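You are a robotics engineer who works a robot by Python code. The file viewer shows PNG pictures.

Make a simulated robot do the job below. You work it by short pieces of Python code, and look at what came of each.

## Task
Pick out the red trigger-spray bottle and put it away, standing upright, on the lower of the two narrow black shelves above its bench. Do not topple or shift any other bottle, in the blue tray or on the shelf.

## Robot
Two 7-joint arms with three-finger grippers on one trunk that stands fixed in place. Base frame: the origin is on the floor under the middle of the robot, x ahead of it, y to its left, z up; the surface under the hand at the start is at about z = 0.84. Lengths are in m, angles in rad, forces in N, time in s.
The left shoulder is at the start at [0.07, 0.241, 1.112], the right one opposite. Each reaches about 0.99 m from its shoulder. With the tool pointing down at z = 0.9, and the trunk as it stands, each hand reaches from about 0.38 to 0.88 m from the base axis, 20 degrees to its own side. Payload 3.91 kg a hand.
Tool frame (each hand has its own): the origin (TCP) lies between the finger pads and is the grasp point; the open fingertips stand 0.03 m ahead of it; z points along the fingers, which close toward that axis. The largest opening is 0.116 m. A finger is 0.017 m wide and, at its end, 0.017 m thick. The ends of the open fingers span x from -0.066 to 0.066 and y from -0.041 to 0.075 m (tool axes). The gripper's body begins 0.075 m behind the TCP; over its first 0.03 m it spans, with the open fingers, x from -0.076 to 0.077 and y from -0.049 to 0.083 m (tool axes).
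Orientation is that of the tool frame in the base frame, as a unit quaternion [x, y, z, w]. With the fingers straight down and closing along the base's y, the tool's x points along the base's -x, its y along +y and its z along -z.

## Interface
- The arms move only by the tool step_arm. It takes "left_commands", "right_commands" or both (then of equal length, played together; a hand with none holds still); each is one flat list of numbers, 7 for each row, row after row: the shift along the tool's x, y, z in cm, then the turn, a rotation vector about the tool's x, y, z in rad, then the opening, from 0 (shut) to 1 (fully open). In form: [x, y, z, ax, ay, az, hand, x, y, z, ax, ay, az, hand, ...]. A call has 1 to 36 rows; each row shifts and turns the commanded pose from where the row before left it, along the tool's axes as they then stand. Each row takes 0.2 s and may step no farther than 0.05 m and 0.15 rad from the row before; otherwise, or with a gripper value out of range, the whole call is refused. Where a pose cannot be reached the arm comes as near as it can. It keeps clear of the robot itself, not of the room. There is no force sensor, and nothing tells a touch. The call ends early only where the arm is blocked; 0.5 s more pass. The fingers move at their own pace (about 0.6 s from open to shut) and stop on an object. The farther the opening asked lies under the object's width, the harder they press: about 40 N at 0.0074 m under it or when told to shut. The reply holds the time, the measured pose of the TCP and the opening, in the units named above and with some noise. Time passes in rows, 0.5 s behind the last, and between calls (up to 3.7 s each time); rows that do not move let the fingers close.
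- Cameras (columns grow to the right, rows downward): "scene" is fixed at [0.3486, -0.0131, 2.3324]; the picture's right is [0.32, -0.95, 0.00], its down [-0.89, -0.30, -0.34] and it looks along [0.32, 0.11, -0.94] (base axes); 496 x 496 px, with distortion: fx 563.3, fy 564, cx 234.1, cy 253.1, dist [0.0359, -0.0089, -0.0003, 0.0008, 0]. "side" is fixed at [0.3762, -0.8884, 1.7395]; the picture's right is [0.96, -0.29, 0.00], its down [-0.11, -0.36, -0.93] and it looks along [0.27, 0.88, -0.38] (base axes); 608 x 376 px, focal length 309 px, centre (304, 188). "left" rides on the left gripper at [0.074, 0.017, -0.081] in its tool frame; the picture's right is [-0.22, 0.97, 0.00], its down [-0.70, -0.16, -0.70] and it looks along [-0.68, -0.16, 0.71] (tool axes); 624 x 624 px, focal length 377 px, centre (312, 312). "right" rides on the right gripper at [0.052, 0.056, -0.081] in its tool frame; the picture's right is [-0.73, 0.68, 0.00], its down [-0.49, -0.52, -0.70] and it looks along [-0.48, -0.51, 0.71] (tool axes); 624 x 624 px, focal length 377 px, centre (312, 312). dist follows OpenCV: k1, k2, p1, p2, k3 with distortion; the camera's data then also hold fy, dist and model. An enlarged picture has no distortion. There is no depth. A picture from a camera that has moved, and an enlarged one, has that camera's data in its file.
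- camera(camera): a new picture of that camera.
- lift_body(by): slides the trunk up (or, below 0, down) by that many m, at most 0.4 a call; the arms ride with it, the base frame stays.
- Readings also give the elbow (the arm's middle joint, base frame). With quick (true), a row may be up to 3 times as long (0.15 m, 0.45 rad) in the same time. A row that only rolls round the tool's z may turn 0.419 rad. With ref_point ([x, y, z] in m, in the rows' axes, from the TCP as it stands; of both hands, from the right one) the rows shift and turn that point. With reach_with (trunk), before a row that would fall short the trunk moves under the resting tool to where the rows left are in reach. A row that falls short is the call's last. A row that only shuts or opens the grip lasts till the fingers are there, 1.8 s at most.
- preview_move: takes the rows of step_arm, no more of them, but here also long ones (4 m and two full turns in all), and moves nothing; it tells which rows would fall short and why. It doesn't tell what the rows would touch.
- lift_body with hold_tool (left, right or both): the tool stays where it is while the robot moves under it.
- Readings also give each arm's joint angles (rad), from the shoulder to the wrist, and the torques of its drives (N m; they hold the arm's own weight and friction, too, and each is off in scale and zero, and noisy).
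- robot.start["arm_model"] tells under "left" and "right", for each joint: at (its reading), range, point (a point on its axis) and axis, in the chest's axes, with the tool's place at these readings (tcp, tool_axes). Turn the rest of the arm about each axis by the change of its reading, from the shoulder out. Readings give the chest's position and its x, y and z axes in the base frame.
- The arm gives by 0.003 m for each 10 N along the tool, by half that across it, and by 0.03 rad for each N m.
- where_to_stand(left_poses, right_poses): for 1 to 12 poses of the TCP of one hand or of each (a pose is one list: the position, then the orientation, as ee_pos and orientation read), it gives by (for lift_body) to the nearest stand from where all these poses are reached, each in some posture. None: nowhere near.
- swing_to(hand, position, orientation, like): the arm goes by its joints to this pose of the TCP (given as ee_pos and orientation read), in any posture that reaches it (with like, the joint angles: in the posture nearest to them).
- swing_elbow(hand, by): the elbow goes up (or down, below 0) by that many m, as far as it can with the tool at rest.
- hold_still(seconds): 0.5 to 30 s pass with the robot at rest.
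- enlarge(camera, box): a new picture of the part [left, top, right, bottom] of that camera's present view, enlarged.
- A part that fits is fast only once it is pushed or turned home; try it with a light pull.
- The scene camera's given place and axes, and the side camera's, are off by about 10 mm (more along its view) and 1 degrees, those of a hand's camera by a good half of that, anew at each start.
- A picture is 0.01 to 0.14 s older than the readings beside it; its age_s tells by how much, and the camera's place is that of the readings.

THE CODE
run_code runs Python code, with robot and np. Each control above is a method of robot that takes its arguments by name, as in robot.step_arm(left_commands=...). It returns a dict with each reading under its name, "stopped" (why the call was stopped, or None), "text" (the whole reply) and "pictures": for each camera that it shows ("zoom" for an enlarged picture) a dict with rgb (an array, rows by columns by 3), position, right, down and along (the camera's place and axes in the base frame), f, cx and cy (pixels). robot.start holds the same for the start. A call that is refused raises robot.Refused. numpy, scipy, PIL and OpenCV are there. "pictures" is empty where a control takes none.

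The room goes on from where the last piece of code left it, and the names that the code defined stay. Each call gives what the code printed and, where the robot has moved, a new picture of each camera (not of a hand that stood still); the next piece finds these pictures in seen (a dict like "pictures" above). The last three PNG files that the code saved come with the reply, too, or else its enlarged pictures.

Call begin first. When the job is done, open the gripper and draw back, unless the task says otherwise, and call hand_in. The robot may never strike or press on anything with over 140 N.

Request:
begin()

```text
The code runs in /workdir/runs/start0.
time_s: 0.0
left_ee_pos: [0.616, 0.2413, 1.4013]
left_orientation: [0.001, 1.0, 0.0, 0.0]
left_width: 0.1156
left_joint angles: [2.63, 0.065, 0.208, 0.586, 1.086, -2.826, 1.332]
left_joint torques: [20.14, -1.7, 2.7, -12.29, 0.02, 0.02, -0.16]
left_elbow: [0.2801, 0.2581, 1.4186]
right_ee_pos: [0.6144, -0.2411, 1.2812]
right_orientation: [0.0, 1.0, 0.0, -0.001]
right_width: 0.1162
right_joint angles: [2.793, 0.157, 0.23, 1.176, 0.45, -2.023, 0.824]
right_joint torques: [23.86, -2.65, 0.64, -10.99, 0.01, -0.49, -0.29]
right_elbow: [0.2255, -0.2927, 1.4455]
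trunk travel left (down, up): [-0.649, 0.191]
chest position: [0.0039, 0.0001, 1.1117]
chest axes: [[1.0, 0.0, -0.004], [0.0, 1.0, 0.0001], [0.004, -0.0001, 1.0]]
at 0 s; pictures: scene, right, left, side
```

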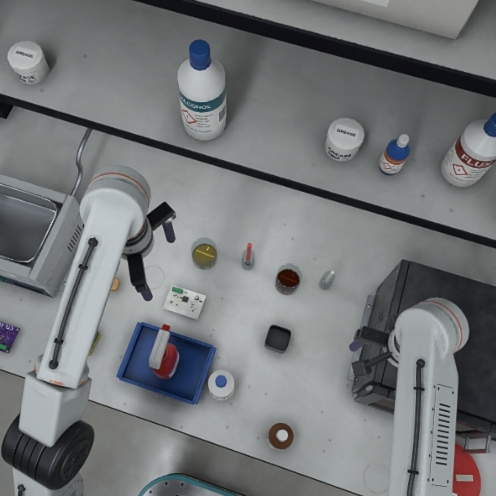

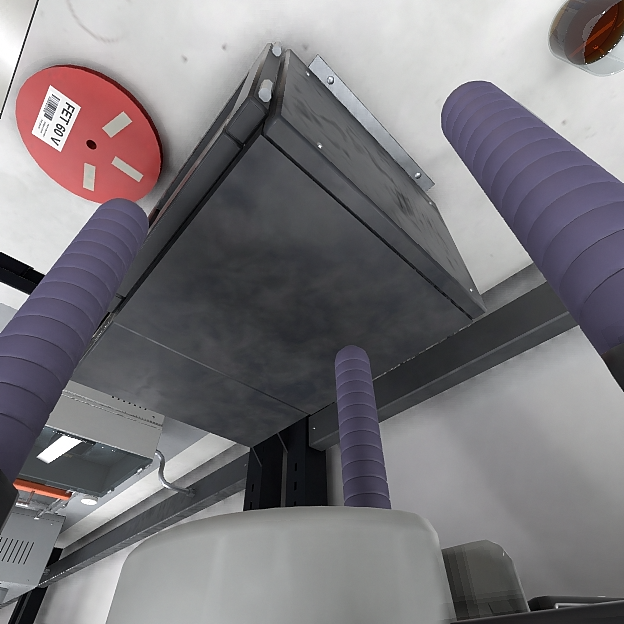

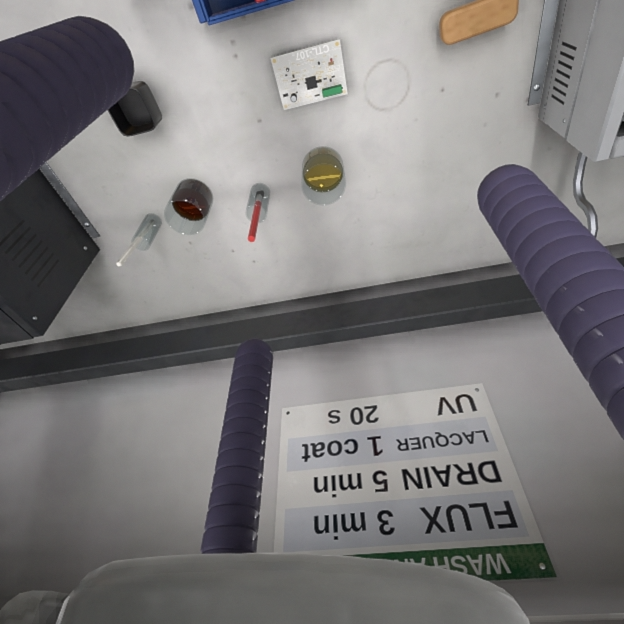

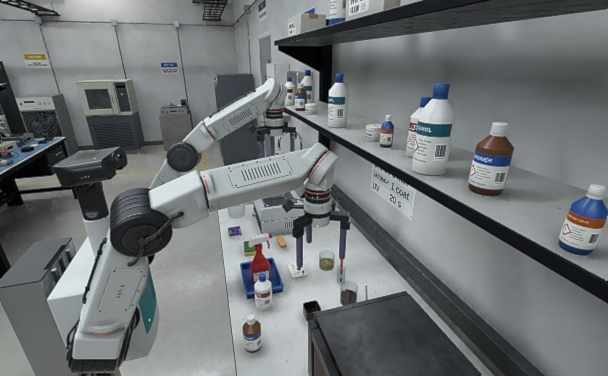

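```python
print(robot.start.keys())
print(robot.start["arm_model"])
for k,p in robot.start["pictures"].items():
    print(k,{a:b for a,b in p.items() if a!='rgb'})
a=robot.enlarge(camera="scene",box=[100,290,260,450])
b=robot.enlarge(camera="side",box=[215,215,315,325])
c=robot.enlarge(camera="side",box=[260,0,480,220])
```

```text
dict_keys(['stopped', 'text', 'time_s', 'left_ee_pos', 'left_orientation', 'left_width', 'left_joint angles', 'left_joint torques', 'left_elbow', 'right_ee_pos', 'right_orientation', 'right_width', 'right_joint angles', 'right_joint torques', 'right_elbow', 'trunk travel left (down, up)', 'chest position', 'chest axes', 'pictures', 'arm_model'])
{'left': {'at': [2.63021, 0.06423, 0.20822, 0.58608, 1.08525, -2.82639, 1.33134], 'range': [[-1.15192, 2.96706], [-0.40143, 2.56563], [-2.56563, 2.56563], [0.03491, 2.51327], [-2.86234, 2.86234], [-2.86234, 2.86234], [-3.00197, 3.00197]], 'point': [[0.0656, 0.1652, 0.0006], [0.0656, 0.2411, 0.0006], [0.1194, 0.2482, 0.0975], [0.2731, 0.2581, 0.3084], [0.3683, 0.2573, 0.3953], [0.6017, 0.2413, 0.5199], [0.6022, 0.2413, 0.4649]], 'axis': [[0.0, -1.0, 0.0001], [-0.874, 0.0, 0.4858], [-0.4848, -0.0642, -0.8722], [0.1501, 0.9764, -0.1553], [-0.8805, 0.0606, -0.4701], [-0.8454, -0.2055, 0.493], [-0.0084, -0.0003, 1.0]], 'slides': [False, False, False, False, False, False, False], 'tcp': [0.6036, 0.2413, 0.2949], 'tool_axes': [[-1.0, 0.0, -0.0084], [0.0, 1.0, 0.0003], [0.0084, 0.0003, -1.0]]}, 'right': {'at': [2.7927, 0.15638, 0.23021, 1.176, 0.45064, -2.02301, 0.82345], 'range': [[-1.15192, 2.96706], [-0.40143, 2.56563], [-2.56563, 2.56563], [0.03491, 2.51327], [-2.86234, 2.86234], [-2.86234, 2.86234], [-3.00197, 3.00197]], 'point': [[0.0656, -0.165, 0.0006], [0.0656, -0.2409, 0.0007], [0.1027, -0.2582, 0.1039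], [0.2194, -0.2912, 0.3351], [0.3408, -0.2802, 0.3773], [0.602, -0.2409, 0.3996], [0.6024, -0.2409, 0.3446]], 'axis': [[0.0, -1.0, 0.0001], [0.9411, 0.0, -0.3382], [0.334, -0.1557, 0.9296], [-0.1634, 0.9618, 0.2198], [0.9854, 0.1482, 0.0844], [0.6386, -0.5886, -0.4957], [0.007, 0.0, -1.0]], 'slides': [False, False, False, False, False, False, False], 'tcp': [0.6036, -0.2409, 0.1746], 'tool_axes': [[-1.0, 0.0002, -0.007], [0.0002, 1.0, 0.0], [0.007, 0.0, -1.0]]}}
scene {'position': array([ 0.3486, -0.0131,  2.3324]), 'right': array([ 0.3153, -0.949 ,  0.    ]), 'down': array([-0.8923, -0.2965, -0.3405]), 'along': array([ 0.3231,  0.1074, -0.9402]), 'f': 563.3, 'cx': 234.1, 'cy': 253.1, 'fy': 564.0, 'dist': array([ 0.0359, -0.0089, -0.0003,  0.0008,  0.    ]), 'model': 'radial', 'age_s': 0.103}
right {'position': array([ 0.562 , -0.1848,  1.3611]), 'right': array([7.333e-01, 6.799e-01, 6.000e-04]), 'down': array([ 0.4853, -0.5239,  0.7   ]), 'along': array([ 0.4762, -0.513 , -0.7142]), 'f': 377.1, 'cx': 312.0, 'cy': 312.0, 'age_s': 0.11}
left {'position': array([0.5414, 0.2583, 1.4829]), 'right': array([2.233e-01, 9.747e-01, 1.000e-04]), 'down': array([ 0.6962, -0.1595,  0.6999]), 'along': array([ 0.6823, -0.1563, -0.7142]), 'f': 377.1, 'cx': 312.0, 'cy': 312.0, 'age_s': 0.099}
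side {'position': array([ 0.3762, -0.8884,  1.7395]), 'right': array([ 0.9556, -0.2945,  0.    ]), 'down': array([-0.1113, -0.3612, -0.9258]), 'along': array([ 0.2727,  0.8847, -0.378 ]), 'f': 308.7, 'cx': 304.0, 'cy': 188.0, 'age_s': 0.12}
at 0 s; pictures: 002_zoom.png, 003_zoom.png, 004_zoom.png
```

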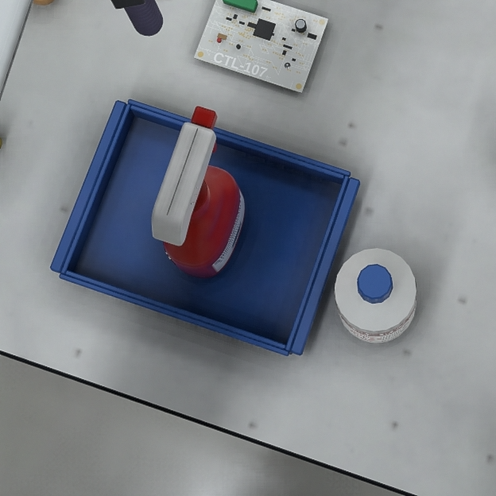

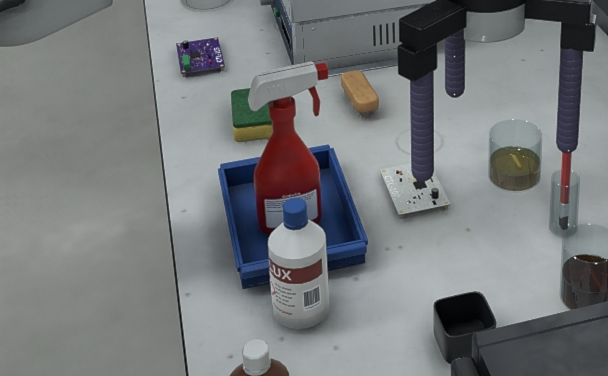

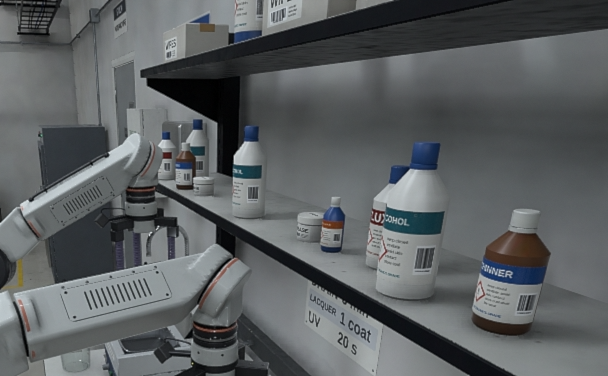

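```python
import cv2
from scipy.spatial.transform import Rotation as R
from PIL import Image
def ray(p,u,v):
    if 'dist' in p and p.get('dist') is not None:
        K=np.array([[p['f'],0,p['cx']],[0,p.get('fy',p['f']),p['cy']],[0,0,1]])
        x,y=cv2.undistortPoints(np.array([[[u,v]]],float),K,np.array(p['dist']))[0,0]
    else:
        x=(u-p['cx'])/p['f']; y=(v-p['cy'])/p.get('fy',p['f'])
    d=np.array(p['along'])+x*np.array(p['right'])+y*np.array(p['down'])
    return np.array(p['position']),d/np.linalg.norm(d)
def onz(p,u,v,z):
    o,d=ray(p,u,v); return o+d*(z-o[2])/d[2]
def onax(p,u,v,ax,val):
    o,d=ray(p,u,v); return o+d*(val-o[ax])/d[ax]
def tri(*obs):
    A=np.zeros((3,3));b=np.zeros(3);rs=[]
    for p,u,v in obs:
        o,d=ray(p,u,v);M=np.eye(3)-np.outer(d,d);A+=M;b+=M@o;rs.append((o,M))
    X=np.linalg.solve(A,b)
    return X.round(4),[round(float(np.linalg.norm(M@(X-o))),4) for o,M in rs]
def proj(p,X):
    d=np.array(X)-p['position']; z=d@p['along']; x=d@p['right']/z; y=d@p['down']/z
    if p.get('dist') is not None:
        k1,k2,p1,p2,k3=p['dist'];r2=x*x+y*y;s=1+k1*r2+k2*r2*r2
        x,y=x*s+2*p1*x*y+p2*(r2+2*x*x),y*s+p1*(r2+2*y*y)+2*p2*x*y
    return np.array([p['cx']+p['f']*x,p['cy']+p.get('fy',p['f'])*y]).round(1)
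za=a['pictures']['zoom'];zb=b['pictures']['zoom'];zc=c['pictures']['zoom']
S0=robot.start['pictures']
print({k:v for k,v in za.items() if k!='rgb'},za['rgb'].shape)
print({k:v for k,v in zb.items() if k!='rgb'},zb['rgb'].shape)
print('nozzle',tri((za,206,110),(zb,326,68)))
print('head back',tri((za,167,238),(zb,252,82)))
print('white cap',tri((za,375,282),(zb,295,203)))
print('tray corners',tri((za,52,268),(zb,219,165)),tri((za,359,180),(zb,367,242)),tri((za,303,353),(zb,240,267)),tri((za,118,101),(zb,328,147)))
print('alc cap',tri((S0['scene'],199,48),(zc,251,127)))
print('grease',tri((S0['scene'],345,132),(zc,310,214)))
print('small cap',tri((S0['scene'],403,139),(zc,335,198)))
print('grease2',tri((S0['scene'],26,55),(zc,203,179)))
print('beaker',tri((S0['scene'],204,251),(zb,516,135),(S0['left'],323,185)))
print('pcb',tri((S0['scene'],185,299),(zb,420,185),(S0['left'],311,82)))
d=robot.enlarge(camera="scene",box=[0,0,260,260])
e=robot.enlarge(camera="side",box=[270,60,400,150])
```

```text
{'position': array([ 0.3486, -0.0131,  2.3324]), 'right': array([ 0.3153, -0.949 ,  0.    ]), 'down': array([-0.8923, -0.2965, -0.3405]), 'along': array([ 0.3231,  0.1074, -0.9402]), 'f': 1749.0, 'cx': 415.6, 'cy': -113.4, 'age_s': 0.103} (496, 496, 3)
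{'position': array([ 0.3762, -0.8884,  1.7395]), 'right': array([ 0.9556, -0.2945,  0.    ]), 'down': array([-0.1113, -0.3612, -0.9258]), 'along': array([ 0.2727,  0.8847, -0.378 ]), 'f': 1055.3, 'cx': 437.3, 'cy': -92.3, 'age_s': 0.12} (376, 608, 3)
nozzle (array([0.5723, 0.2218, 1.0703]), [0.0038, 0.0038])
head back (array([0.4788, 0.2153, 1.0708]), [0.0063, 0.0063])
white cap (array([0.5027, 0.0685, 0.9988]), [0.0045, 0.0045])
tray corners (array([0.4415, 0.3302, 0.8815]), [0.0028, 0.0028]) (array([0.591 , 0.1146, 0.8867]), [0.0058, 0.0058]) (array([0.4421, 0.112 , 0.8904]), [0.0028, 0.0028]) (array([0.5895, 0.331 , 0.8788]), [0.0039, 0.0039])
alc cap (array([0.8395, 0.1992, 1.697 ]), [0.0032, 0.0032])
grease (array([ 0.8669, -0.0275,  1.5554]), [0.0021, 0.0021])
small cap (array([ 0.8586, -0.1134,  1.596 ]), [0.0053, 0.0053])
grease2 (array([0.8413, 0.516 , 1.5542]), [0.0016, 0.0016])
beaker (array([0.8167, 0.2191, 0.9236]), [0.0076, 0.0107, 0.0084])
pcb (array([0.6877, 0.2304, 0.8661]), [0.0079, 0.0089, 0.0091])
at 0 s; pictures: 005_zoom.png, 006_zoom.png
```

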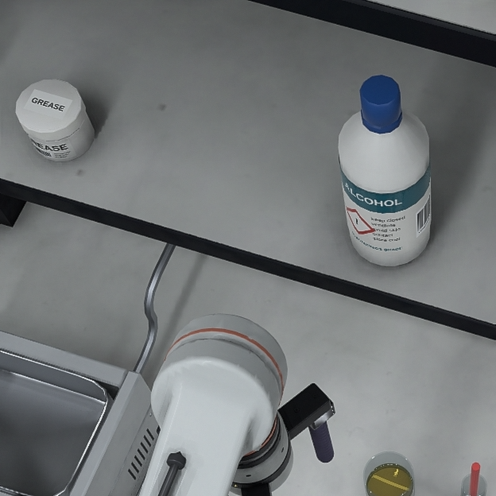

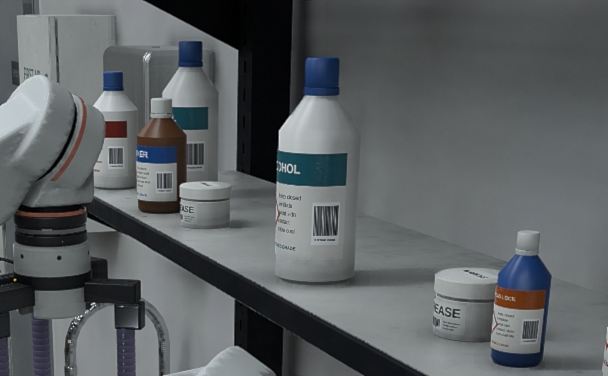

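```python
zd=d['pictures']['zoom'];ze=e['pictures']['zoom']
def plane(p,a,b):
    o,d1=ray(p,*a);_,d2=ray(p,*b);n=np.cross(d1,d2);n/=np.linalg.norm(n);return n,n@o
def line(p,a,b,q,c,d_):
    n1,k1=plane(p,a,b);n2,k2=plane(q,c,d_)
    out=[]
    for y in (-0.2,0.1,0.4):
        out.append(np.linalg.solve(np.array([n1,n2,[0,1,0]]),[k1,k2,y]).round(4))
    return out
print('lower top edge',line(zd,(0,179),(496,326),ze,(92,197),(421,376)))
print('lower bottom edge',line(zd,(0,194),(496,341),ze,(88,213),(368,376)))
print('upper top edge',line(S0['scene'],(197,0),(496,83),zc,(141,70),(430,0)))
print('upper bottom edge',line(S0['scene'],(137,0),(496,98),zc,(141,78),(520,0)))
print('alc', tri((zd,380,92),(ze,322,60)))
for z in (1.49,1.50,1.51):
    print(z,onz(ze,315,282,z),onz(zd,390,266,z),onz(ze,205,227,z),onz(zd,64,161,z))
Image.fromarray(S0['scene']['rgb']).resize((992,992),Image.LANCZOS).save('sc.png')
Image.fromarray(S0['side']['rgb']).resize((1216,752),Image.LANCZOS).save('sd.png')
```

```text
lower top edge [array([ 0.7761, -0.2   ,  1.5144]), array([0.7769, 0.1   , 1.5139]), array([0.7777, 0.4   , 1.5135])]
lower bottom edge [array([ 0.7719, -0.2   ,  1.4969]), array([0.7728, 0.1   , 1.4953]), array([0.7736, 0.4   , 1.4937])]
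upper top edge [array([ 0.7804, -0.2   ,  1.8382]), array([0.7832, 0.1   , 1.8413]), array([0.786 , 0.4   , 1.8444])]
upper bottom edge [array([ 0.7779, -0.2   ,  1.8202]), array([0.7793, 0.1   , 1.8214]), array([0.7807, 0.4   , 1.8226])]
alc (array([0.8399, 0.1986, 1.6966]), [0.0037, 0.0037])
1.49 [0.88221013 0.28381696 1.49      ] [0.81697316 0.19574804 1.49      ] [0.88747415 0.64281638 1.49      ] [0.82700111 0.52068352 1.49      ]
1.5 [0.86192917 0.23683432 1.5       ] [0.81141317 0.19326884 1.5       ] [0.8669822  0.58144498 1.5       ] [0.82132208 0.51434706 1.5       ]
1.51 [0.8416482  0.18985168 1.51      ] [0.80585319 0.19078963 1.51      ] [0.84649025 0.52007358 1.51      ] [0.81564305 0.5080106  1.51      ]
at 0 s; pictures: sc.png, sd.png
```

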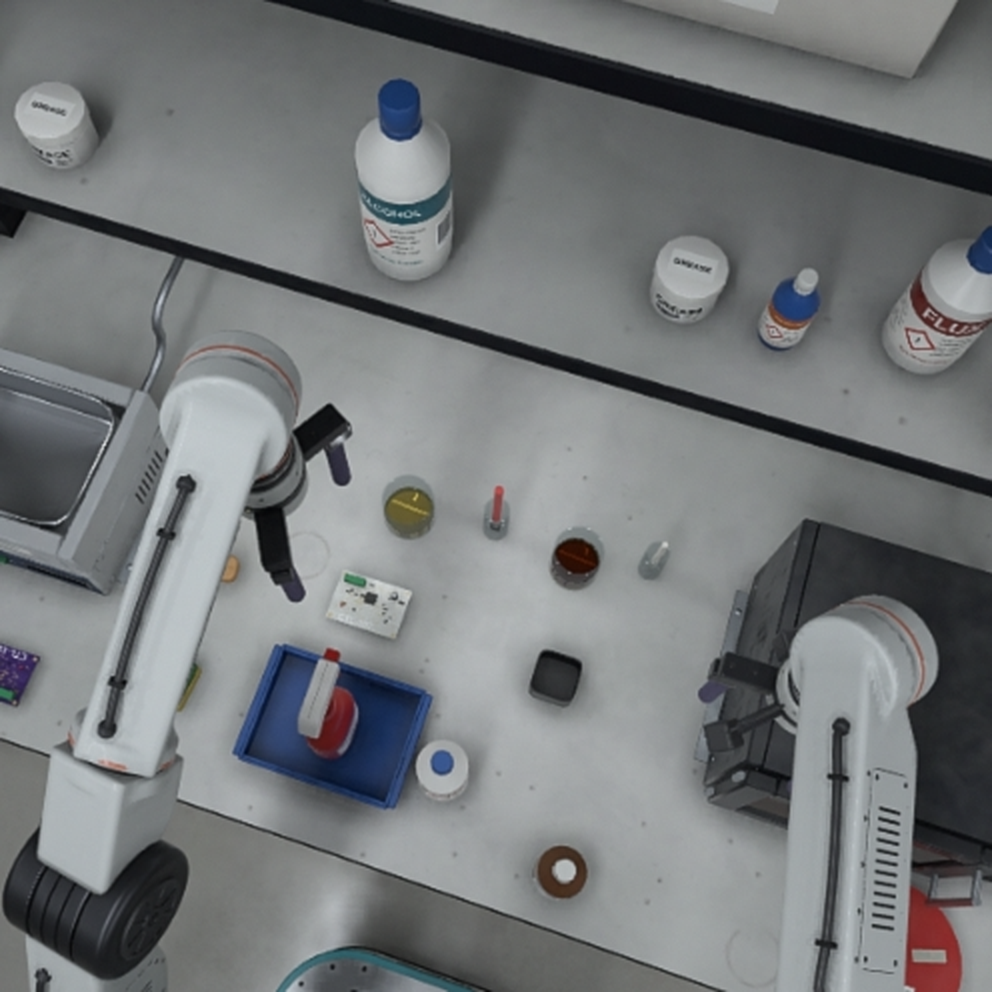

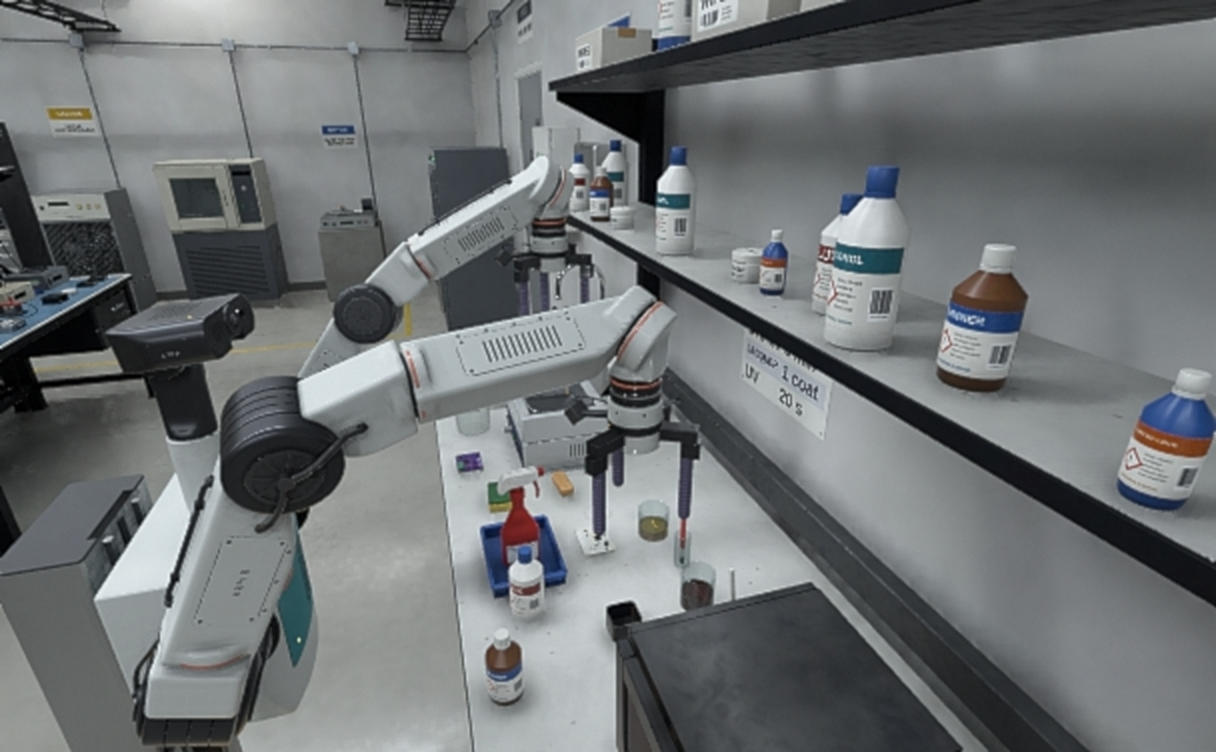

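```python
f=robot.enlarge(camera="side",box=[210,228,312,296])
zf=f['pictures']['zoom']
def Rtool(pitch,yaw=0):
    # tool z forward (+x), tilted down by pitch, tool x up
    M=np.array([[0,0,1],[0,-1,0],[1,0,0]],float).T
    return R.from_euler('z',yaw,degrees=True)*R.from_euler('y',pitch,degrees=True)*R.from_matrix(M)
print(Rtool(20).as_matrix())
for pit in (0,15,25,35):
    q=list(Rtool(pit).as_quat())
    print(pit,robot.where_to_stand(left_poses=[[0.42,0.22,0.99]+q,[0.515,0.22,0.94]+q,[0.515,0.22,1.2]+q,[0.65,0.35,1.64]+q,[0.88,0.35,1.62]+q])['text'])
```

```text
[[ 0.34202014  0.          0.93969262]
 [ 0.         -1.          0.        ]
 [ 0.93969262  0.         -0.34202014]]
0 by: None
15 by: None
25 by: None
35 by: None
at 0 s; pictures: scene, side, 007_zoom.png
```

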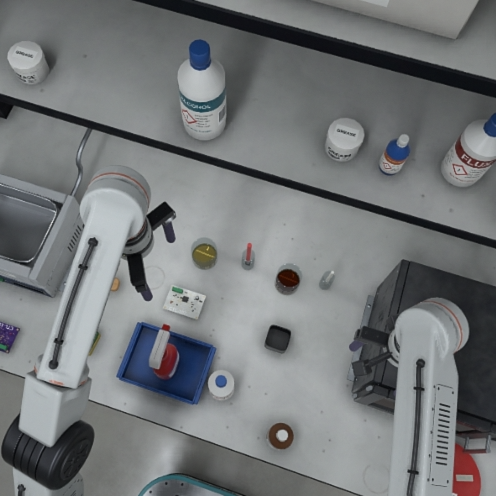

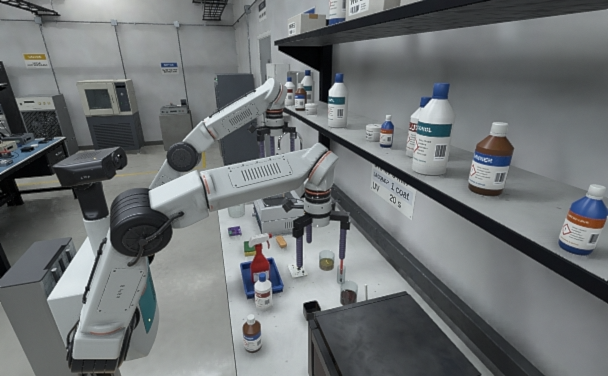

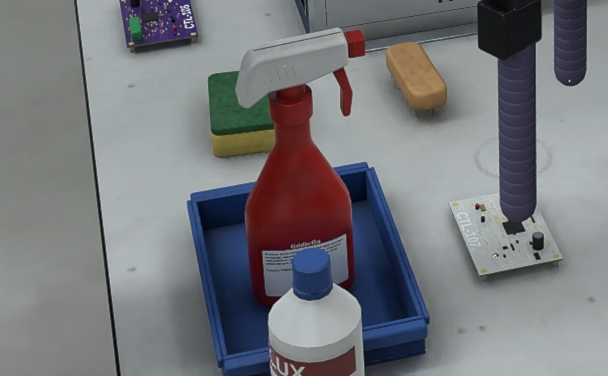

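```python
for nm,(u,v) in dict(top=(295,40),collar_top=(291,97),collar_bot=(291,116),neck=(293,143),shL=(246,212),shR=(351,200),botL=(253,295),botR=(352,285),noz=(365,42),back=(237,95),trig=(347,114)).items():
    print(nm,onax(zf,u,v,1,0.218).round(3))
for pit in (0,15,25,35):
    q=list(Rtool(pit).as_quat())
    print(pit,[robot.where_to_stand(left_poses=[p+q])['text'].replace('\n',' ') for p in [[0.42,0.22,0.99],[0.515,0.22,0.94],[0.515,0.22,1.2],[0.65,0.35,1.64],[0.88,0.35,1.62]]])
```

```text
top [0.525 0.218 1.08 ]
collar_top [0.52  0.218 1.032]
collar_bot [0.519 0.218 1.015]
neck [0.519 0.218 0.991]
shL [0.48  0.218 0.936]
shR [0.561 0.218 0.93 ]
botL [0.48  0.218 0.857]
botR [0.558 0.218 0.849]
noz [0.578 0.218 1.069]
back [0.48  0.218 1.041]
trig [0.561 0.218 1.009]
0 ['by: -0.4', 'by: 0.1', 'by: -0.2', 'by: 0.1', 'by: 0.1']
15 ['by: -0.4', 'by: 0.1', 'by: -0.1', 'by: 0.1', 'by: None']
25 ['by: -0.3', 'by: 0.1', 'by: 0.0', 'by: 0.1', 'by: None']
35 ['by: -0.3', 'by: 0.1', 'by: 0.0', 'by: 0.1', 'by: None']
at 0 s; pictures: scene, side
```

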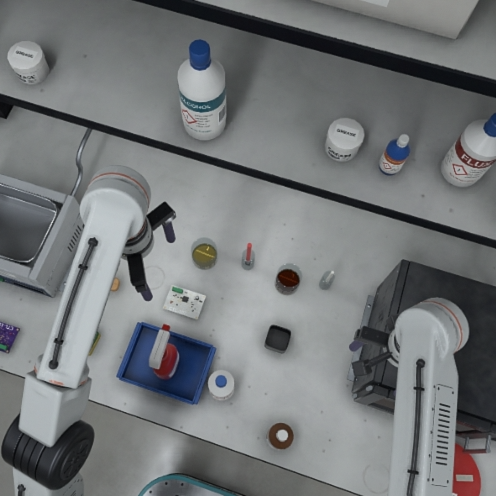

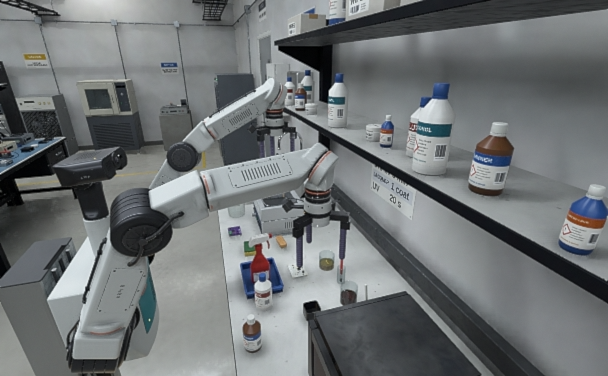

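```python
from scipy.optimize import least_squares
AM=robot.start['arm_model']['left']
AT=np.array(AM['at']);PT=np.array(AM['point']);AX=np.array(AM['axis']);AX/=np.linalg.norm(AX,axis=1)[:,None];RG=np.array(AM['range'])
TCP0=np.array(AM['tcp']);TA0=R.from_matrix(np.array(AM['tool_axes']).T).as_matrix()
def rod(a,t):
    K=np.array([[0,-a[2],a[1]],[a[2],0,-a[0]],[-a[1],a[0],0]]);return np.eye(3)+np.sin(t)*K+(1-np.cos(t))*K@K
def fk(q,cz=1.1117):
    Rm=np.eye(3);t=np.array([0.004,0,cz]);pts=[]
    for i in range(7):
        pts.append(Rm@PT[i]+t)
        Ri=rod(AX[i],q[i]-AT[i]); t=t+Rm@(PT[i]-Ri@PT[i]); Rm=Rm@Ri
    return Rm@TCP0+t,Rm@TA0,np.array(pts)
def ik(p,Rm,q0,cz,w=0.002,marg=0.03):
    def res(q):
        P,M,_=fk(q,cz)
        return np.r_[P-p,0.3*R.from_matrix(M@Rm.T).as_rotvec(),w*(q-q0)]
    s=least_squares(res,np.clip(q0,RG[:,0]+marg+1e-3,RG[:,1]-marg-1e-3),bounds=(RG[:,0]+marg,RG[:,1]-marg),max_nfev=60)
    return s.x,np.linalg.norm(s.fun[:6])
print(fk(np.array(robot.start['left_joint angles']))[:2])
rng=np.random.default_rng(0)
def sols(p,Rm,cz,n=25):
    out=[]
    for _ in range(n):
        q,e=ik(np.array(p),Rm,rng.uniform(RG[:,0],RG[:,1]),cz,w=0.0003)
        if e<1e-3: out.append(q)
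    return out
np.set_printoptions(precision=3,suppress=True,linewidth=160)
for cz in (1.11,1.29):
  for p in ([0.42,0.22,1.03],[0.515,0.22,1.02],[0.515,0.22,1.3],[0.86,0.35,1.69]):
    ss=sols(p,Rtool(0).as_matrix(),cz,20)
    print(cz,p,len(ss))
    for q in sorted(ss,key=lambda q:q[2])[::2]: print('   ',q.round(2),'elbow',fk(q,cz)[2][3].round(2))
```

```text
(array([0.60767493, 0.24155203, 1.4065054 ]), array([[-0.99996507, -0.00107956,  0.00828872],
       [-0.00109008,  0.99999861, -0.00126487],
       [-0.00828734, -0.00127386, -0.99996485]]))
1.11 [0.42, 0.22, 1.03] 0
1.11 [0.515, 0.22, 1.02] 0
1.11 [0.515, 0.22, 1.3] 0
1.11 [0.86, 0.35, 1.69] 0
1.29 [0.42, 0.22, 1.03] 0
1.29 [0.515, 0.22, 1.02] 13
    [ 2.91  2.24 -0.58  2.36  2.41 -1.08 -1.28] elbow [0.04 0.52 1.05]
    [ 1.91 -0.34 -0.06  2.36 -1.78 -2.57  1.34] elbow [0.41 0.12 1.38]
    [ 1.69  0.79  0.46  2.36 -1.42  2.22  1.52] elbow [0.34 0.49 1.3 ]
    [ 1.1   1.13  1.12  2.36  2.82 -1.76 -0.62] elbow [0.23 0.56 1.2 ]
    [ 0.84  1.17  1.4   2.36  2.74 -1.65 -0.73] elbow [0.2  0.57 1.17]
    [ 0.51  1.17  1.75  2.36 -1.39  1.53  1.39] elbow [0.16 0.57 1.14]
    [-0.21  0.93  2.53  2.36 -1.33  1.11  1.29] elbow [0.05 0.53 1.05]
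1.29 [0.515, 0.22, 1.3] 0
1.29 [0.86, 0.35, 1.69] 19
    [ 1.77 -0.13 -2.54  0.98 -0.61  1.28 -0.82] elbow [0.43 0.21 1.39]
    [ 1.79 -0.17 -2.46  0.98 -0.66  1.27 -0.86] elbow [0.42 0.2  1.4 ]
    [-0.72  2.53 -2.07  0.98 -1.56 -0.59 -2.38] elbow [0.29 0.43 1.52]
    [-1.11  2.5  -1.26  0.98 -1.91 -0.92 -2.46] elbow [0.35 0.44 1.44]
    [-1.12  2.5  -1.23  0.98  0.73  0.93  0.19] elbow [0.35 0.44 1.44]
    [ 2.68  0.05 -0.24  0.98 -2.1   0.3  -1.12] elbow [0.26 0.27 1.61]
    [ 2.68  0.27  0.18  0.98  2.83  0.18 -0.1 ] elbow [0.26 0.34 1.6 ]
    [2.28 0.65 1.37 0.98 1.07 0.72 0.38] elbow [0.31 0.44 1.49]
    [ 1.88  0.58  2.23  0.98 -2.06 -1.04 -2.53] elbow [0.37 0.42 1.41]
    [ 1.77  0.48  2.54  0.98  0.31  1.15 -0.11] elbow [0.4  0.39 1.38]
at 0 s; pictures: none, as the robot has not moved
```

```python
def track(q,wps,cz,n=8):
    out=[]
    for (p0,r0),(p1,r1) in zip(wps[:-1],wps[1:]):
        worst=0
        for s in np.linspace(0,1,n+1)[1:]:
            p=np.array(p0)*(1-s)+np.array(p1)*s
            r=r0*R.from_rotvec(s*(r0.inv()*r1).as_rotvec())
            q,e=ik(p,r.as_matrix(),q,cz,w=0.002);worst=max(worst,e)
        out.append((q.copy(),worst))
    return out
for pit,yaw in ((0,0),(10,0),(15,0),(15,-10)):
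    r=Rtool(pit,yaw)
    q,e=ik(np.array([0.515,0.22,1.02]),r.as_matrix(),np.array([1.69,0.79,0.46,2.36,-1.42,2.22,1.52]),1.29,w=0.0005)
    wps=[([0.515,0.22,1.02],r),([0.515,0.22,1.08],r),([0.58,0.25,1.15],r),([0.66,0.33,1.3],r),([0.66,0.35,1.5],r),([0.66,0.35,1.71],r),([0.86,0.35,1.71],r)]
    print(pit,yaw,q.round(2),round(e,4))
    for (qq,e),w in zip(track(q,wps,1.29),wps[1:]): print('   ',w[0],qq.round(2),round(e,4),fk(qq,1.29)[2][3].round(2))
```

```text
0 0 [ 1.69  0.79  0.46  2.36 -1.42  2.22  1.52] 0.0
    [0.515, 0.22, 1.08] [ 1.87  0.85  0.43  2.48 -1.3   2.14  1.52] 0.002 [0.32 0.51 1.34]
    [0.58, 0.25, 1.15] [ 2.22  0.95  0.37  2.45 -0.92  1.71  1.74] 0.0022 [0.27 0.53 1.4 ]
    [0.66, 0.33, 1.3] [ 2.77  1.13  0.26  2.28 -0.37  1.02  1.79] 0.0 [0.16 0.57 1.43]
    [0.66, 0.35, 1.5] [2.94 1.2  0.61 2.1  0.44 0.84 1.15] 0.0 [0.13 0.58 1.43]
    [0.66, 0.35, 1.71] [2.93 0.93 0.87 1.64 1.09 0.85 0.65] 0.0 [0.14 0.52 1.52]
    [0.86, 0.35, 1.71] [2.44 0.56 1.04 0.9  1.41 0.59 0.37] 0.0 [0.29 0.42 1.53]
10 0 [ 1.81  0.84  0.45  2.44 -1.1   1.98  1.64] 0.0
    [0.515, 0.22, 1.08] [ 2.07  0.62  0.3   2.48 -0.94  2.02  1.82] 0.0235 [0.35 0.45 1.41]
    [0.58, 0.25, 1.15] [ 2.51  0.48  0.11  2.48 -0.57  1.57  2.23] 0.0227 [0.29 0.41 1.54]
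    [0.66, 0.33, 1.3] [ 2.94  0.42 -0.09  2.26 -0.38  0.84  2.63] 0.0001 [0.17 0.39 1.61]
    [0.66, 0.35, 1.5] [ 2.94  0.16 -0.11  1.89 -0.28  0.53  2.97] 0.1063 [0.17 0.3  1.64]
    [0.66, 0.35, 1.71] [2.92 0.86 0.9  1.51 1.31 1.01 0.38] 0.116 [0.15 0.51 1.54]
    [0.86, 0.35, 1.71] [2.4  0.46 1.1  0.68 1.6  0.85 0.01] 0.0 [0.31 0.38 1.54]
15 0 [ 1.85  0.88  0.47  2.47 -0.94  1.84  1.66] 0.0
    [0.515, 0.22, 1.08] [ 2.18  0.47  0.24  2.48 -0.71  1.89  2.03] 0.0316 [0.36 0.4  1.46]
    [0.58, 0.25, 1.15] [ 2.59  0.3   0.05  2.48 -0.43  1.4   2.46] 0.0301 [0.28 0.35 1.58]
    [0.66, 0.33, 1.3] [ 2.94  0.19 -0.17  2.24 -0.46  0.73  2.97] 0.0014 [0.17 0.32 1.64]
    [0.66, 0.35, 1.5] [ 2.94  0.2  -0.07  1.74 -0.11  0.14  2.97] 0.1103 [0.17 0.32 1.64]
    [0.66, 0.35, 1.71] [ 2.94 -0.37 -0.84  1.4   1.63 -1.05  2.5 ] 0.0302 [0.16 0.13 1.63]
    [0.86, 0.35, 1.71] [ 2.4  -0.05 -0.95  0.48  1.48 -1.01  2.97] 0.0 [0.33 0.25 1.55]
15 -10 [ 2.03  0.85  0.25  2.46 -1.    1.61  1.87] 0.0
    [0.515, 0.22, 1.08] [ 2.27  0.55  0.08  2.48 -0.91  1.65  2.15] 0.029 [0.33 0.43 1.47]
    [0.58, 0.25, 1.15] [ 2.63  0.34 -0.06  2.47 -0.71  1.3   2.56] 0.0268 [0.27 0.37 1.58]
    [0.66, 0.33, 1.3] [ 2.94  0.4  -0.17  2.19 -0.73  0.68  2.97] 0.0117 [0.17 0.39 1.62]
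    [0.66, 0.35, 1.5] [2.94 1.19 0.69 1.94 1.2  0.79 0.49] 0.0722 [0.13 0.58 1.44]
    [0.66, 0.35, 1.71] [2.89 0.86 0.92 1.39 1.64 1.03 0.03] 0.0 [0.15 0.51 1.54]
    [0.86, 0.35, 1.71] [ 2.31  0.3   1.16  0.23  1.94  1.11 -0.58] 0.0003 [0.35 0.32 1.53]
at 0 s; pictures: none, as the robot has not moved
```

```python
last=robot.lift_body(by=0.18)
print(last['text'])
GR=1.0
def pose(r=None):
    r=r or last
    return np.array(r['left_ee_pos']),R.from_quat(r['left_orientation'])
def rows(wps,g=None,step=0.03,astep=0.1,start=None):
    g=GR if g is None else g
    p,r=start or pose();out=[]
    for p1,r1 in wps:
        p1=np.array(p1,float); r1=r if r1 is None else r1
        rv=(r.inv()*r1).as_rotvec()
        n=max(1,int(np.ceil(max(np.linalg.norm(p1-p)/step,np.linalg.norm(rv)/astep))))
        dp=(p1-p)/n
        for i in range(n):
            out+=list(r.inv().apply(dp)*100)+list(rv/n)+[g]
            r=r*R.from_rotvec(rv/n)
        p=p1
    return [float(x) for x in out]
def show(r):
    p,rr=pose(r)
    print('stopped',r['stopped'],'pos',p,'z',rr.as_matrix()[:,2],'x',rr.as_matrix()[:,0],'w',r['left_width'],'\n q',r['left_joint angles'],'tau',r['left_joint torques'],'elbow',r['left_elbow'],'chest',r['chest position'])
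def go(wps,**k):
    global last
    last=robot.step_arm(left_commands=rows(wps,**k));show(last);return last
def pv(wps,**k):
    print(robot.preview_move(left_commands=rows(wps,**k))['text'])
Rd=R.from_quat([0,1,0,0])
pv([([0.50,0.24,1.35],Rd),([0.38,0.22,1.2],Rd),([0.36,0.22,1.06],Rd)],step=0.04)
```

```text
time_s: 2.6
left_ee_pos: [0.6161, 0.2409, 1.5805]
left_orientation: [0.001, 1.0, 0.0, 0.0]
left_width: 0.1156
left_joint angles: [2.621, 0.061, 0.206, 0.567, 1.129, -2.871, 1.37]
left_joint torques: [20.74, -1.63, 1.98, -11.94, 0.12, 0.02, -0.18]
left_elbow: [0.2801, 0.2584, 1.597]
right_ee_pos: [0.6151, -0.2414, 1.4599]
right_orientation: [0.0, 1.0, 0.001, -0.001]
right_width: 0.1162
right_joint angles: [2.793, 0.159, 0.234, 1.173, 0.45, -2.028, 0.829]
right_joint torques: [24.45, -2.98, 0.85, -10.93, 0.06, -0.43, -0.32]
right_elbow: [0.2256, -0.2914, 1.6261]
trunk travel left (down, up): [-0.829, 0.011]
chest position: [0.0056, -0.0003, 1.2901]
chest axes: [[1.0, 0.0, -0.0044], [0.0, 1.0, 0.0002], [0.0044, -0.0002, 1.0]]
left hand would fall short: row 15, 16 (row 15: joint 4 at its end (1 is at the shoulder); short by 0.009 m and 0.0 rad; the last pose is in reach with the trunk moved by -0.1 m; with reach_with the robot looks for a place from which the rows are in reach)
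at 3 s; pictures: scene, right, left, side
```

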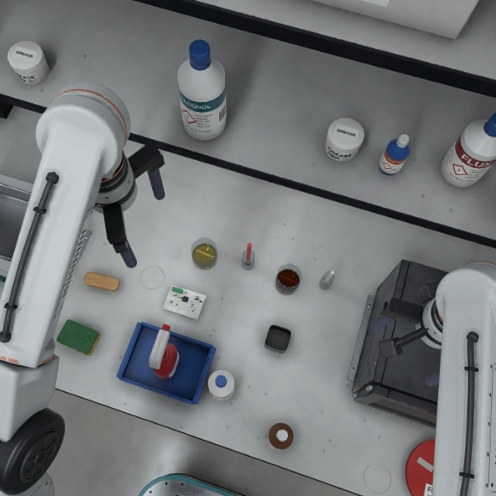

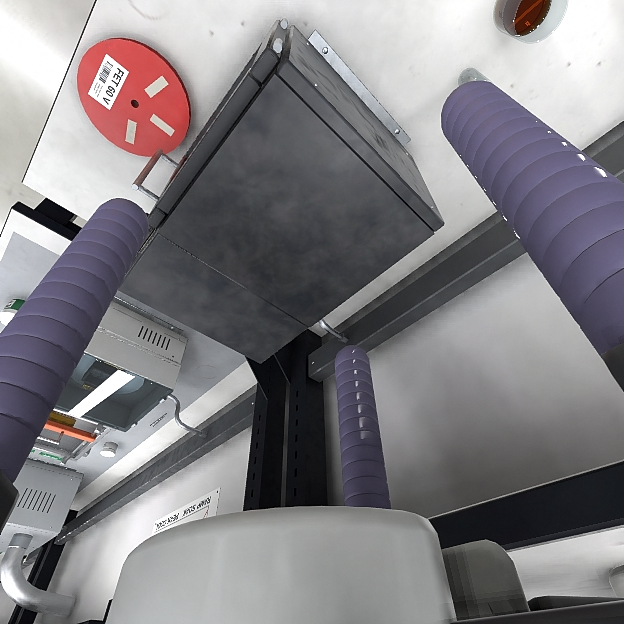

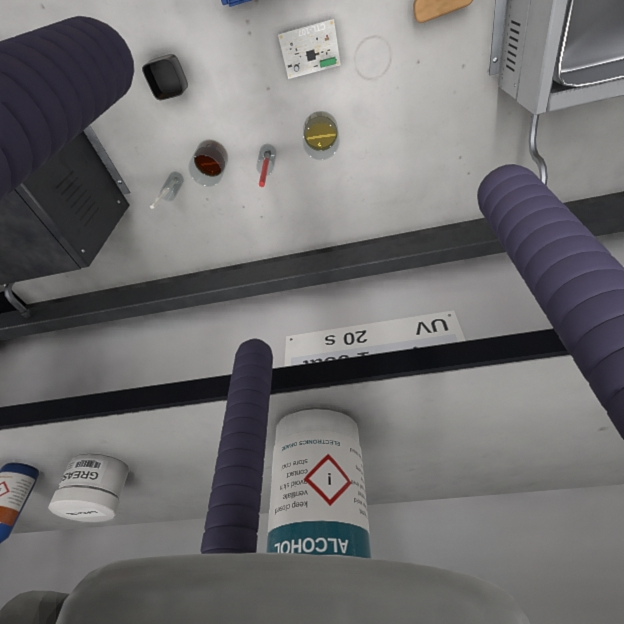

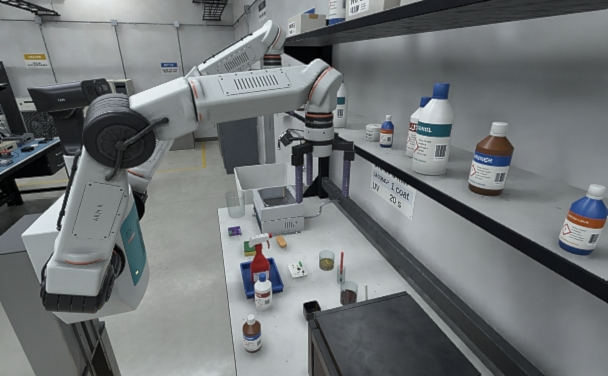

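```python
P1=dict(seen)
go([([0.50,0.24,1.38],Rd),([0.40,0.22,1.22],Rd)],step=0.035)
```

```text
stopped None pos [0.397 0.221 1.222] z [ 0.  0. -1.] x [-1.     0.002  0.   ] w 0.1156 
 q [2.709, 1.031, 0.829, 2.335, -0.461, -1.754, 1.602] tau [12.75, -8.47, 12.5, -8.91, 0.05, 0.02, -0.19] elbow [0.1773, 0.5443, 1.4744] chest [0.0043, 0.0009, 1.2915]
at 7 s; pictures: scene, left, side
```

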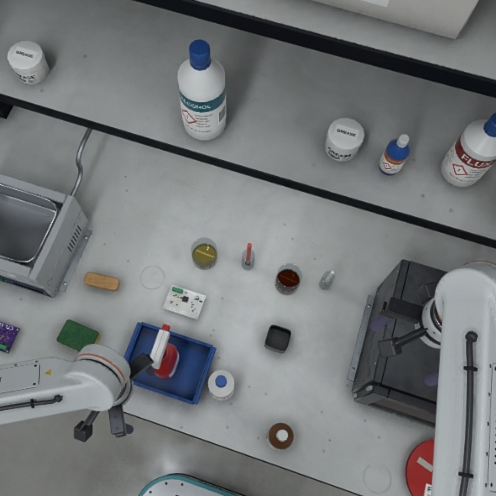

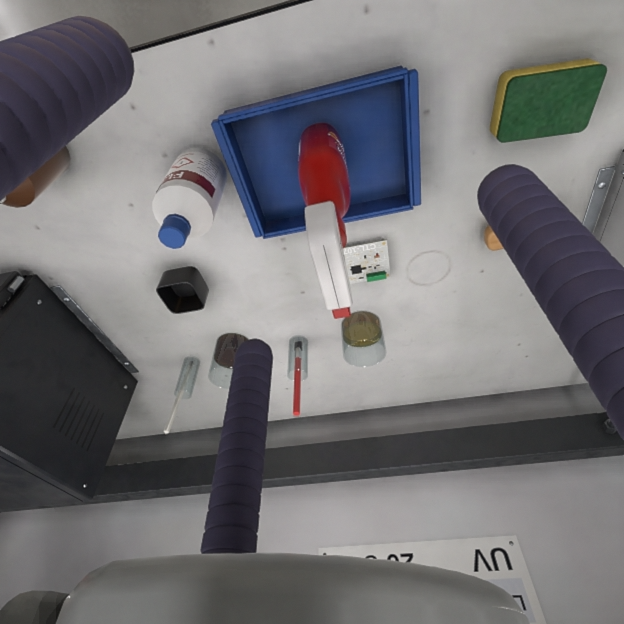

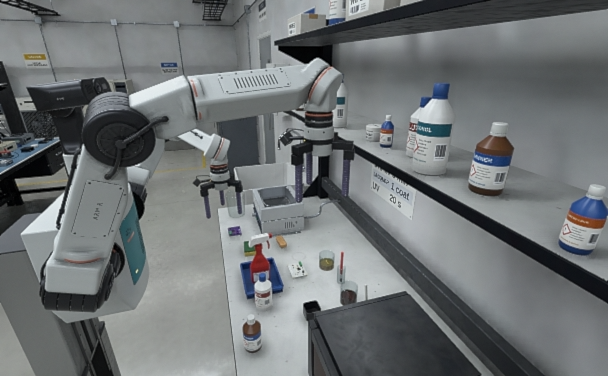

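```python
P2=dict(seen)
z2=robot.enlarge(camera="left",box=[220,110,440,330])['pictures']['zoom']
go([([0.385,0.22,1.15],Rd),([0.385,0.22,1.04],Rd)],step=0.025)
z3=robot.enlarge(camera="left",box=[190,130,510,450])['pictures']['zoom']
```

```text
stopped None pos [0.386 0.22  1.04 ] z [-0.002  0.    -1.   ] x [-1.     0.002  0.002] w 0.1156 
 q [2.313, 1.049, 0.703, 2.466, -1.101, -1.4, 1.648] tau [14.35, -6.75, 12.18, -3.25, -0.05, -0.04, -0.17] elbow [0.2376, 0.5493, 1.4112] chest [0.005, 0.0014, 1.2918]
at 9 s; pictures: scene, left, side, 039_zoom.png, 041_zoom.png
```

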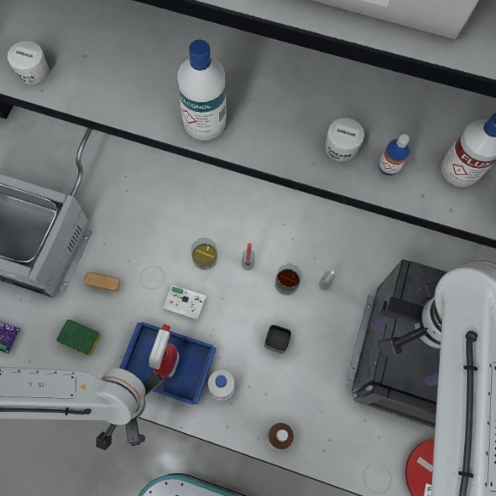

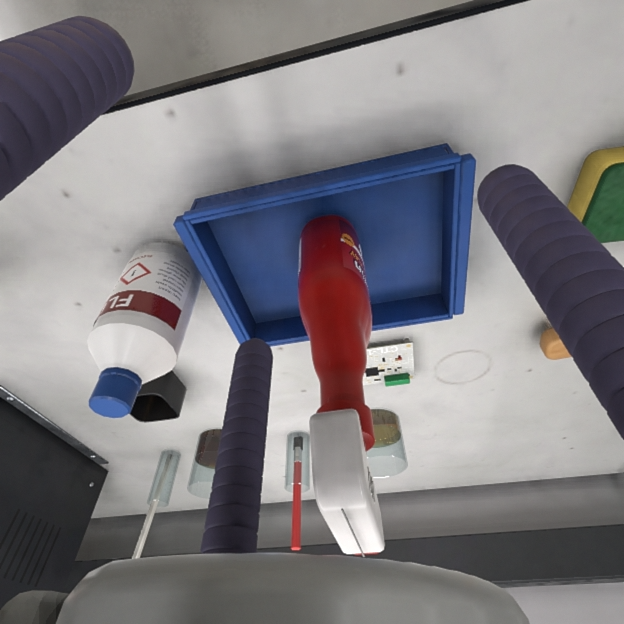

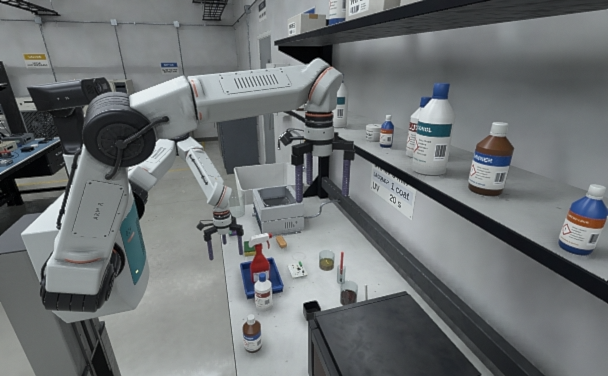

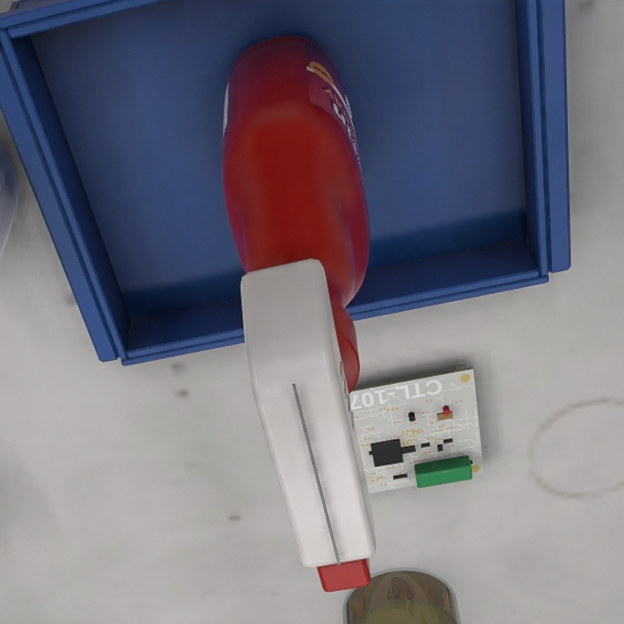

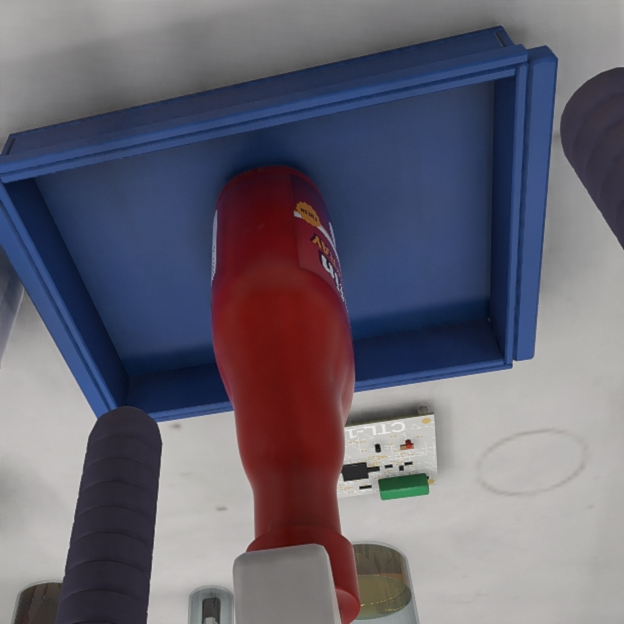

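```python
P3=dict(seen)
L2,L3=P2['left'],P3['left']
print('hb1',tri((z2,243,274),(z3,236,556)),'hb2',tri((z2,319,260),(z3,322,544)))
print('line back',tri((z2,294,384),(L3,342,509)),'line front',tri((z2,338,563),(L3,363,553)))
print('tray far left',tri((z2,568,269),(z3,533,358)),'near left',tri((L2,417,70),(L3,475,156)),'near right',tri((L2,212,122),(L3,175,221)))
print('white cap',tri((L2,172,236),(L3,109,403)))
print('pcb chip',tri((z2,388,452),(z3,355,471),(S0['left'],311,82),(P1['left'],311,55)))
print('stick',tri((L2,297,414),(L3,296,548),(S0['left'],252,238),(P1['left'],262,184)),tri((S0['scene'],250,244),(L3,296,548)))
def rect(p,ax,val,r1,r2,ppm=2500):
    # ortho picture on plane; horizontal = other horizontal axis, vertical= z
    h=np.arange(r1[0],r1[1],1/ppm);v=np.arange(r2[1],r2[0],-1/ppm)
    H,V=np.meshgrid(h,v)
    X=np.zeros(H.shape+(3,));X[...,ax]=val
    if ax==2: X[...,0]=V;X[...,1]=H
    else: X[...,1-ax]=H;X[...,2]=V
    D=X-p['position'];zz=D@p['along']
    u=(p['cx']+p['f']*(D@p['right'])/zz).astype('f4');w=(p['cy']+p['f']*(D@p['down'])/zz).astype('f4')
    im=cv2.remap(p['rgb'],u,w,cv2.INTER_CUBIC).copy()
    for t in np.arange(np.ceil(r2[0]*50)/50,r2[1],0.02):
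        y=int((r2[1]-t)*ppm);cv2.line(im,(0,y),(12,y),(255,255,0),1);cv2.putText(im,'%.2f'%t,(14,y+4),0,0.4,(255,255,0),1)
    for t in np.arange(np.ceil(r1[0]*50)/50,r1[1],0.02):
        x=int((t-r1[0])*ppm);cv2.line(im,(x,0),(x,12),(255,255,0),1);cv2.putText(im,'%.2f'%t,(x-14,24),0,0.4,(255,255,0),1)
    return im
im=np.hstack([rect(L3,0,0.517,(0.14,0.30),(0.80,1.11)),rect(zf,1,0.218,(0.43,0.61),(0.80,1.11))])
Image.fromarray(im).save('r.png')
```

```text
hb1 (array([0.473, 0.2  , 1.022]), [0.0004, 0.0004]) hb2 (array([0.474, 0.222, 1.021]), [0.0001, 0.0001])
line back (array([0.487, 0.211, 1.061]), [0.0001, 0.0001]) line front (array([0.554, 0.211, 1.062]), [0.0002, 0.0002])
tray far left (array([0.585, 0.319, 0.867]), [0.0001, 0.0001]) near left (array([0.435, 0.32 , 0.866]), [0.0002, 0.0002]) near right (array([0.434, 0.103, 0.869]), [0.0005, 0.0005])
white cap (array([0.496, 0.056, 0.981]), [0.0002, 0.0002])
pcb chip (array([0.685, 0.225, 0.847]), [0.0009, 0.0006, 0.0015, 0.0013])
stick (array([0.838, 0.096, 0.987]), [0.0014, 0.0012, 0.0008, 0.0009]) (array([0.844, 0.102, 0.987]), [0.0078, 0.0078])
at 9 s; pictures: r.png
```

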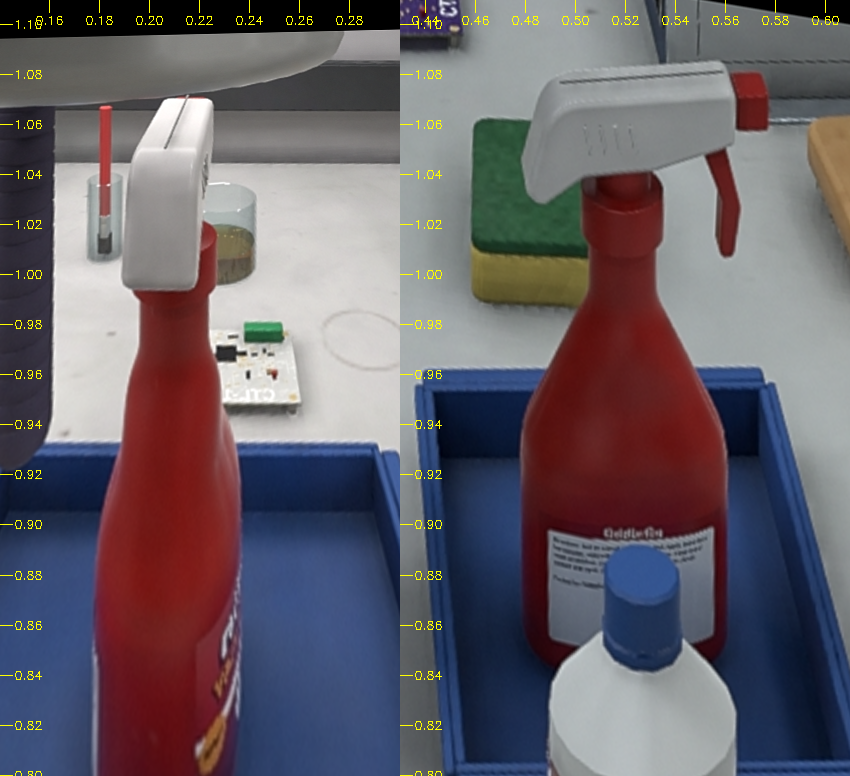

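```python
go([([0.39,0.22,1.13],Rd),([0.43,0.22,1.25],Rd)],step=0.03)
Fo=robot.camera(camera='left')['pictures']['left']
last=robot.step_arm(left_commands=[0,0,0,0,0,0,0.38]);show(last)
```

```text
stopped None pos [0.43  0.219 1.251] z [ 0.002 -0.002 -1.   ] x [-1.    -0.006 -0.002] w 0.1156 
 q [2.697, 0.967, 0.853, 2.211, -0.401, -1.789, 1.559] tau [13.78, -8.18, 12.8, -9.06, -0.05, 0.08, -0.17] elbow [0.187, 0.5357, 1.4922] chest [0.0047, 0.0012, 1.2918]
stopped None pos [0.43  0.219 1.251] z [ 0.004 -0.002 -1.   ] x [-1.    -0.006 -0.004] w 0.0437 
 q [2.698, 0.969, 0.852, 2.213, -0.403, -1.787, 1.559] tau [13.71, -9.36, 12.5, -9.7, 0.16, 0.0, -0.23] elbow [0.187, 0.5357, 1.4922] chest [0.0045, 0.0012, 1.2918]
at 12 s; pictures: scene, left, side
```

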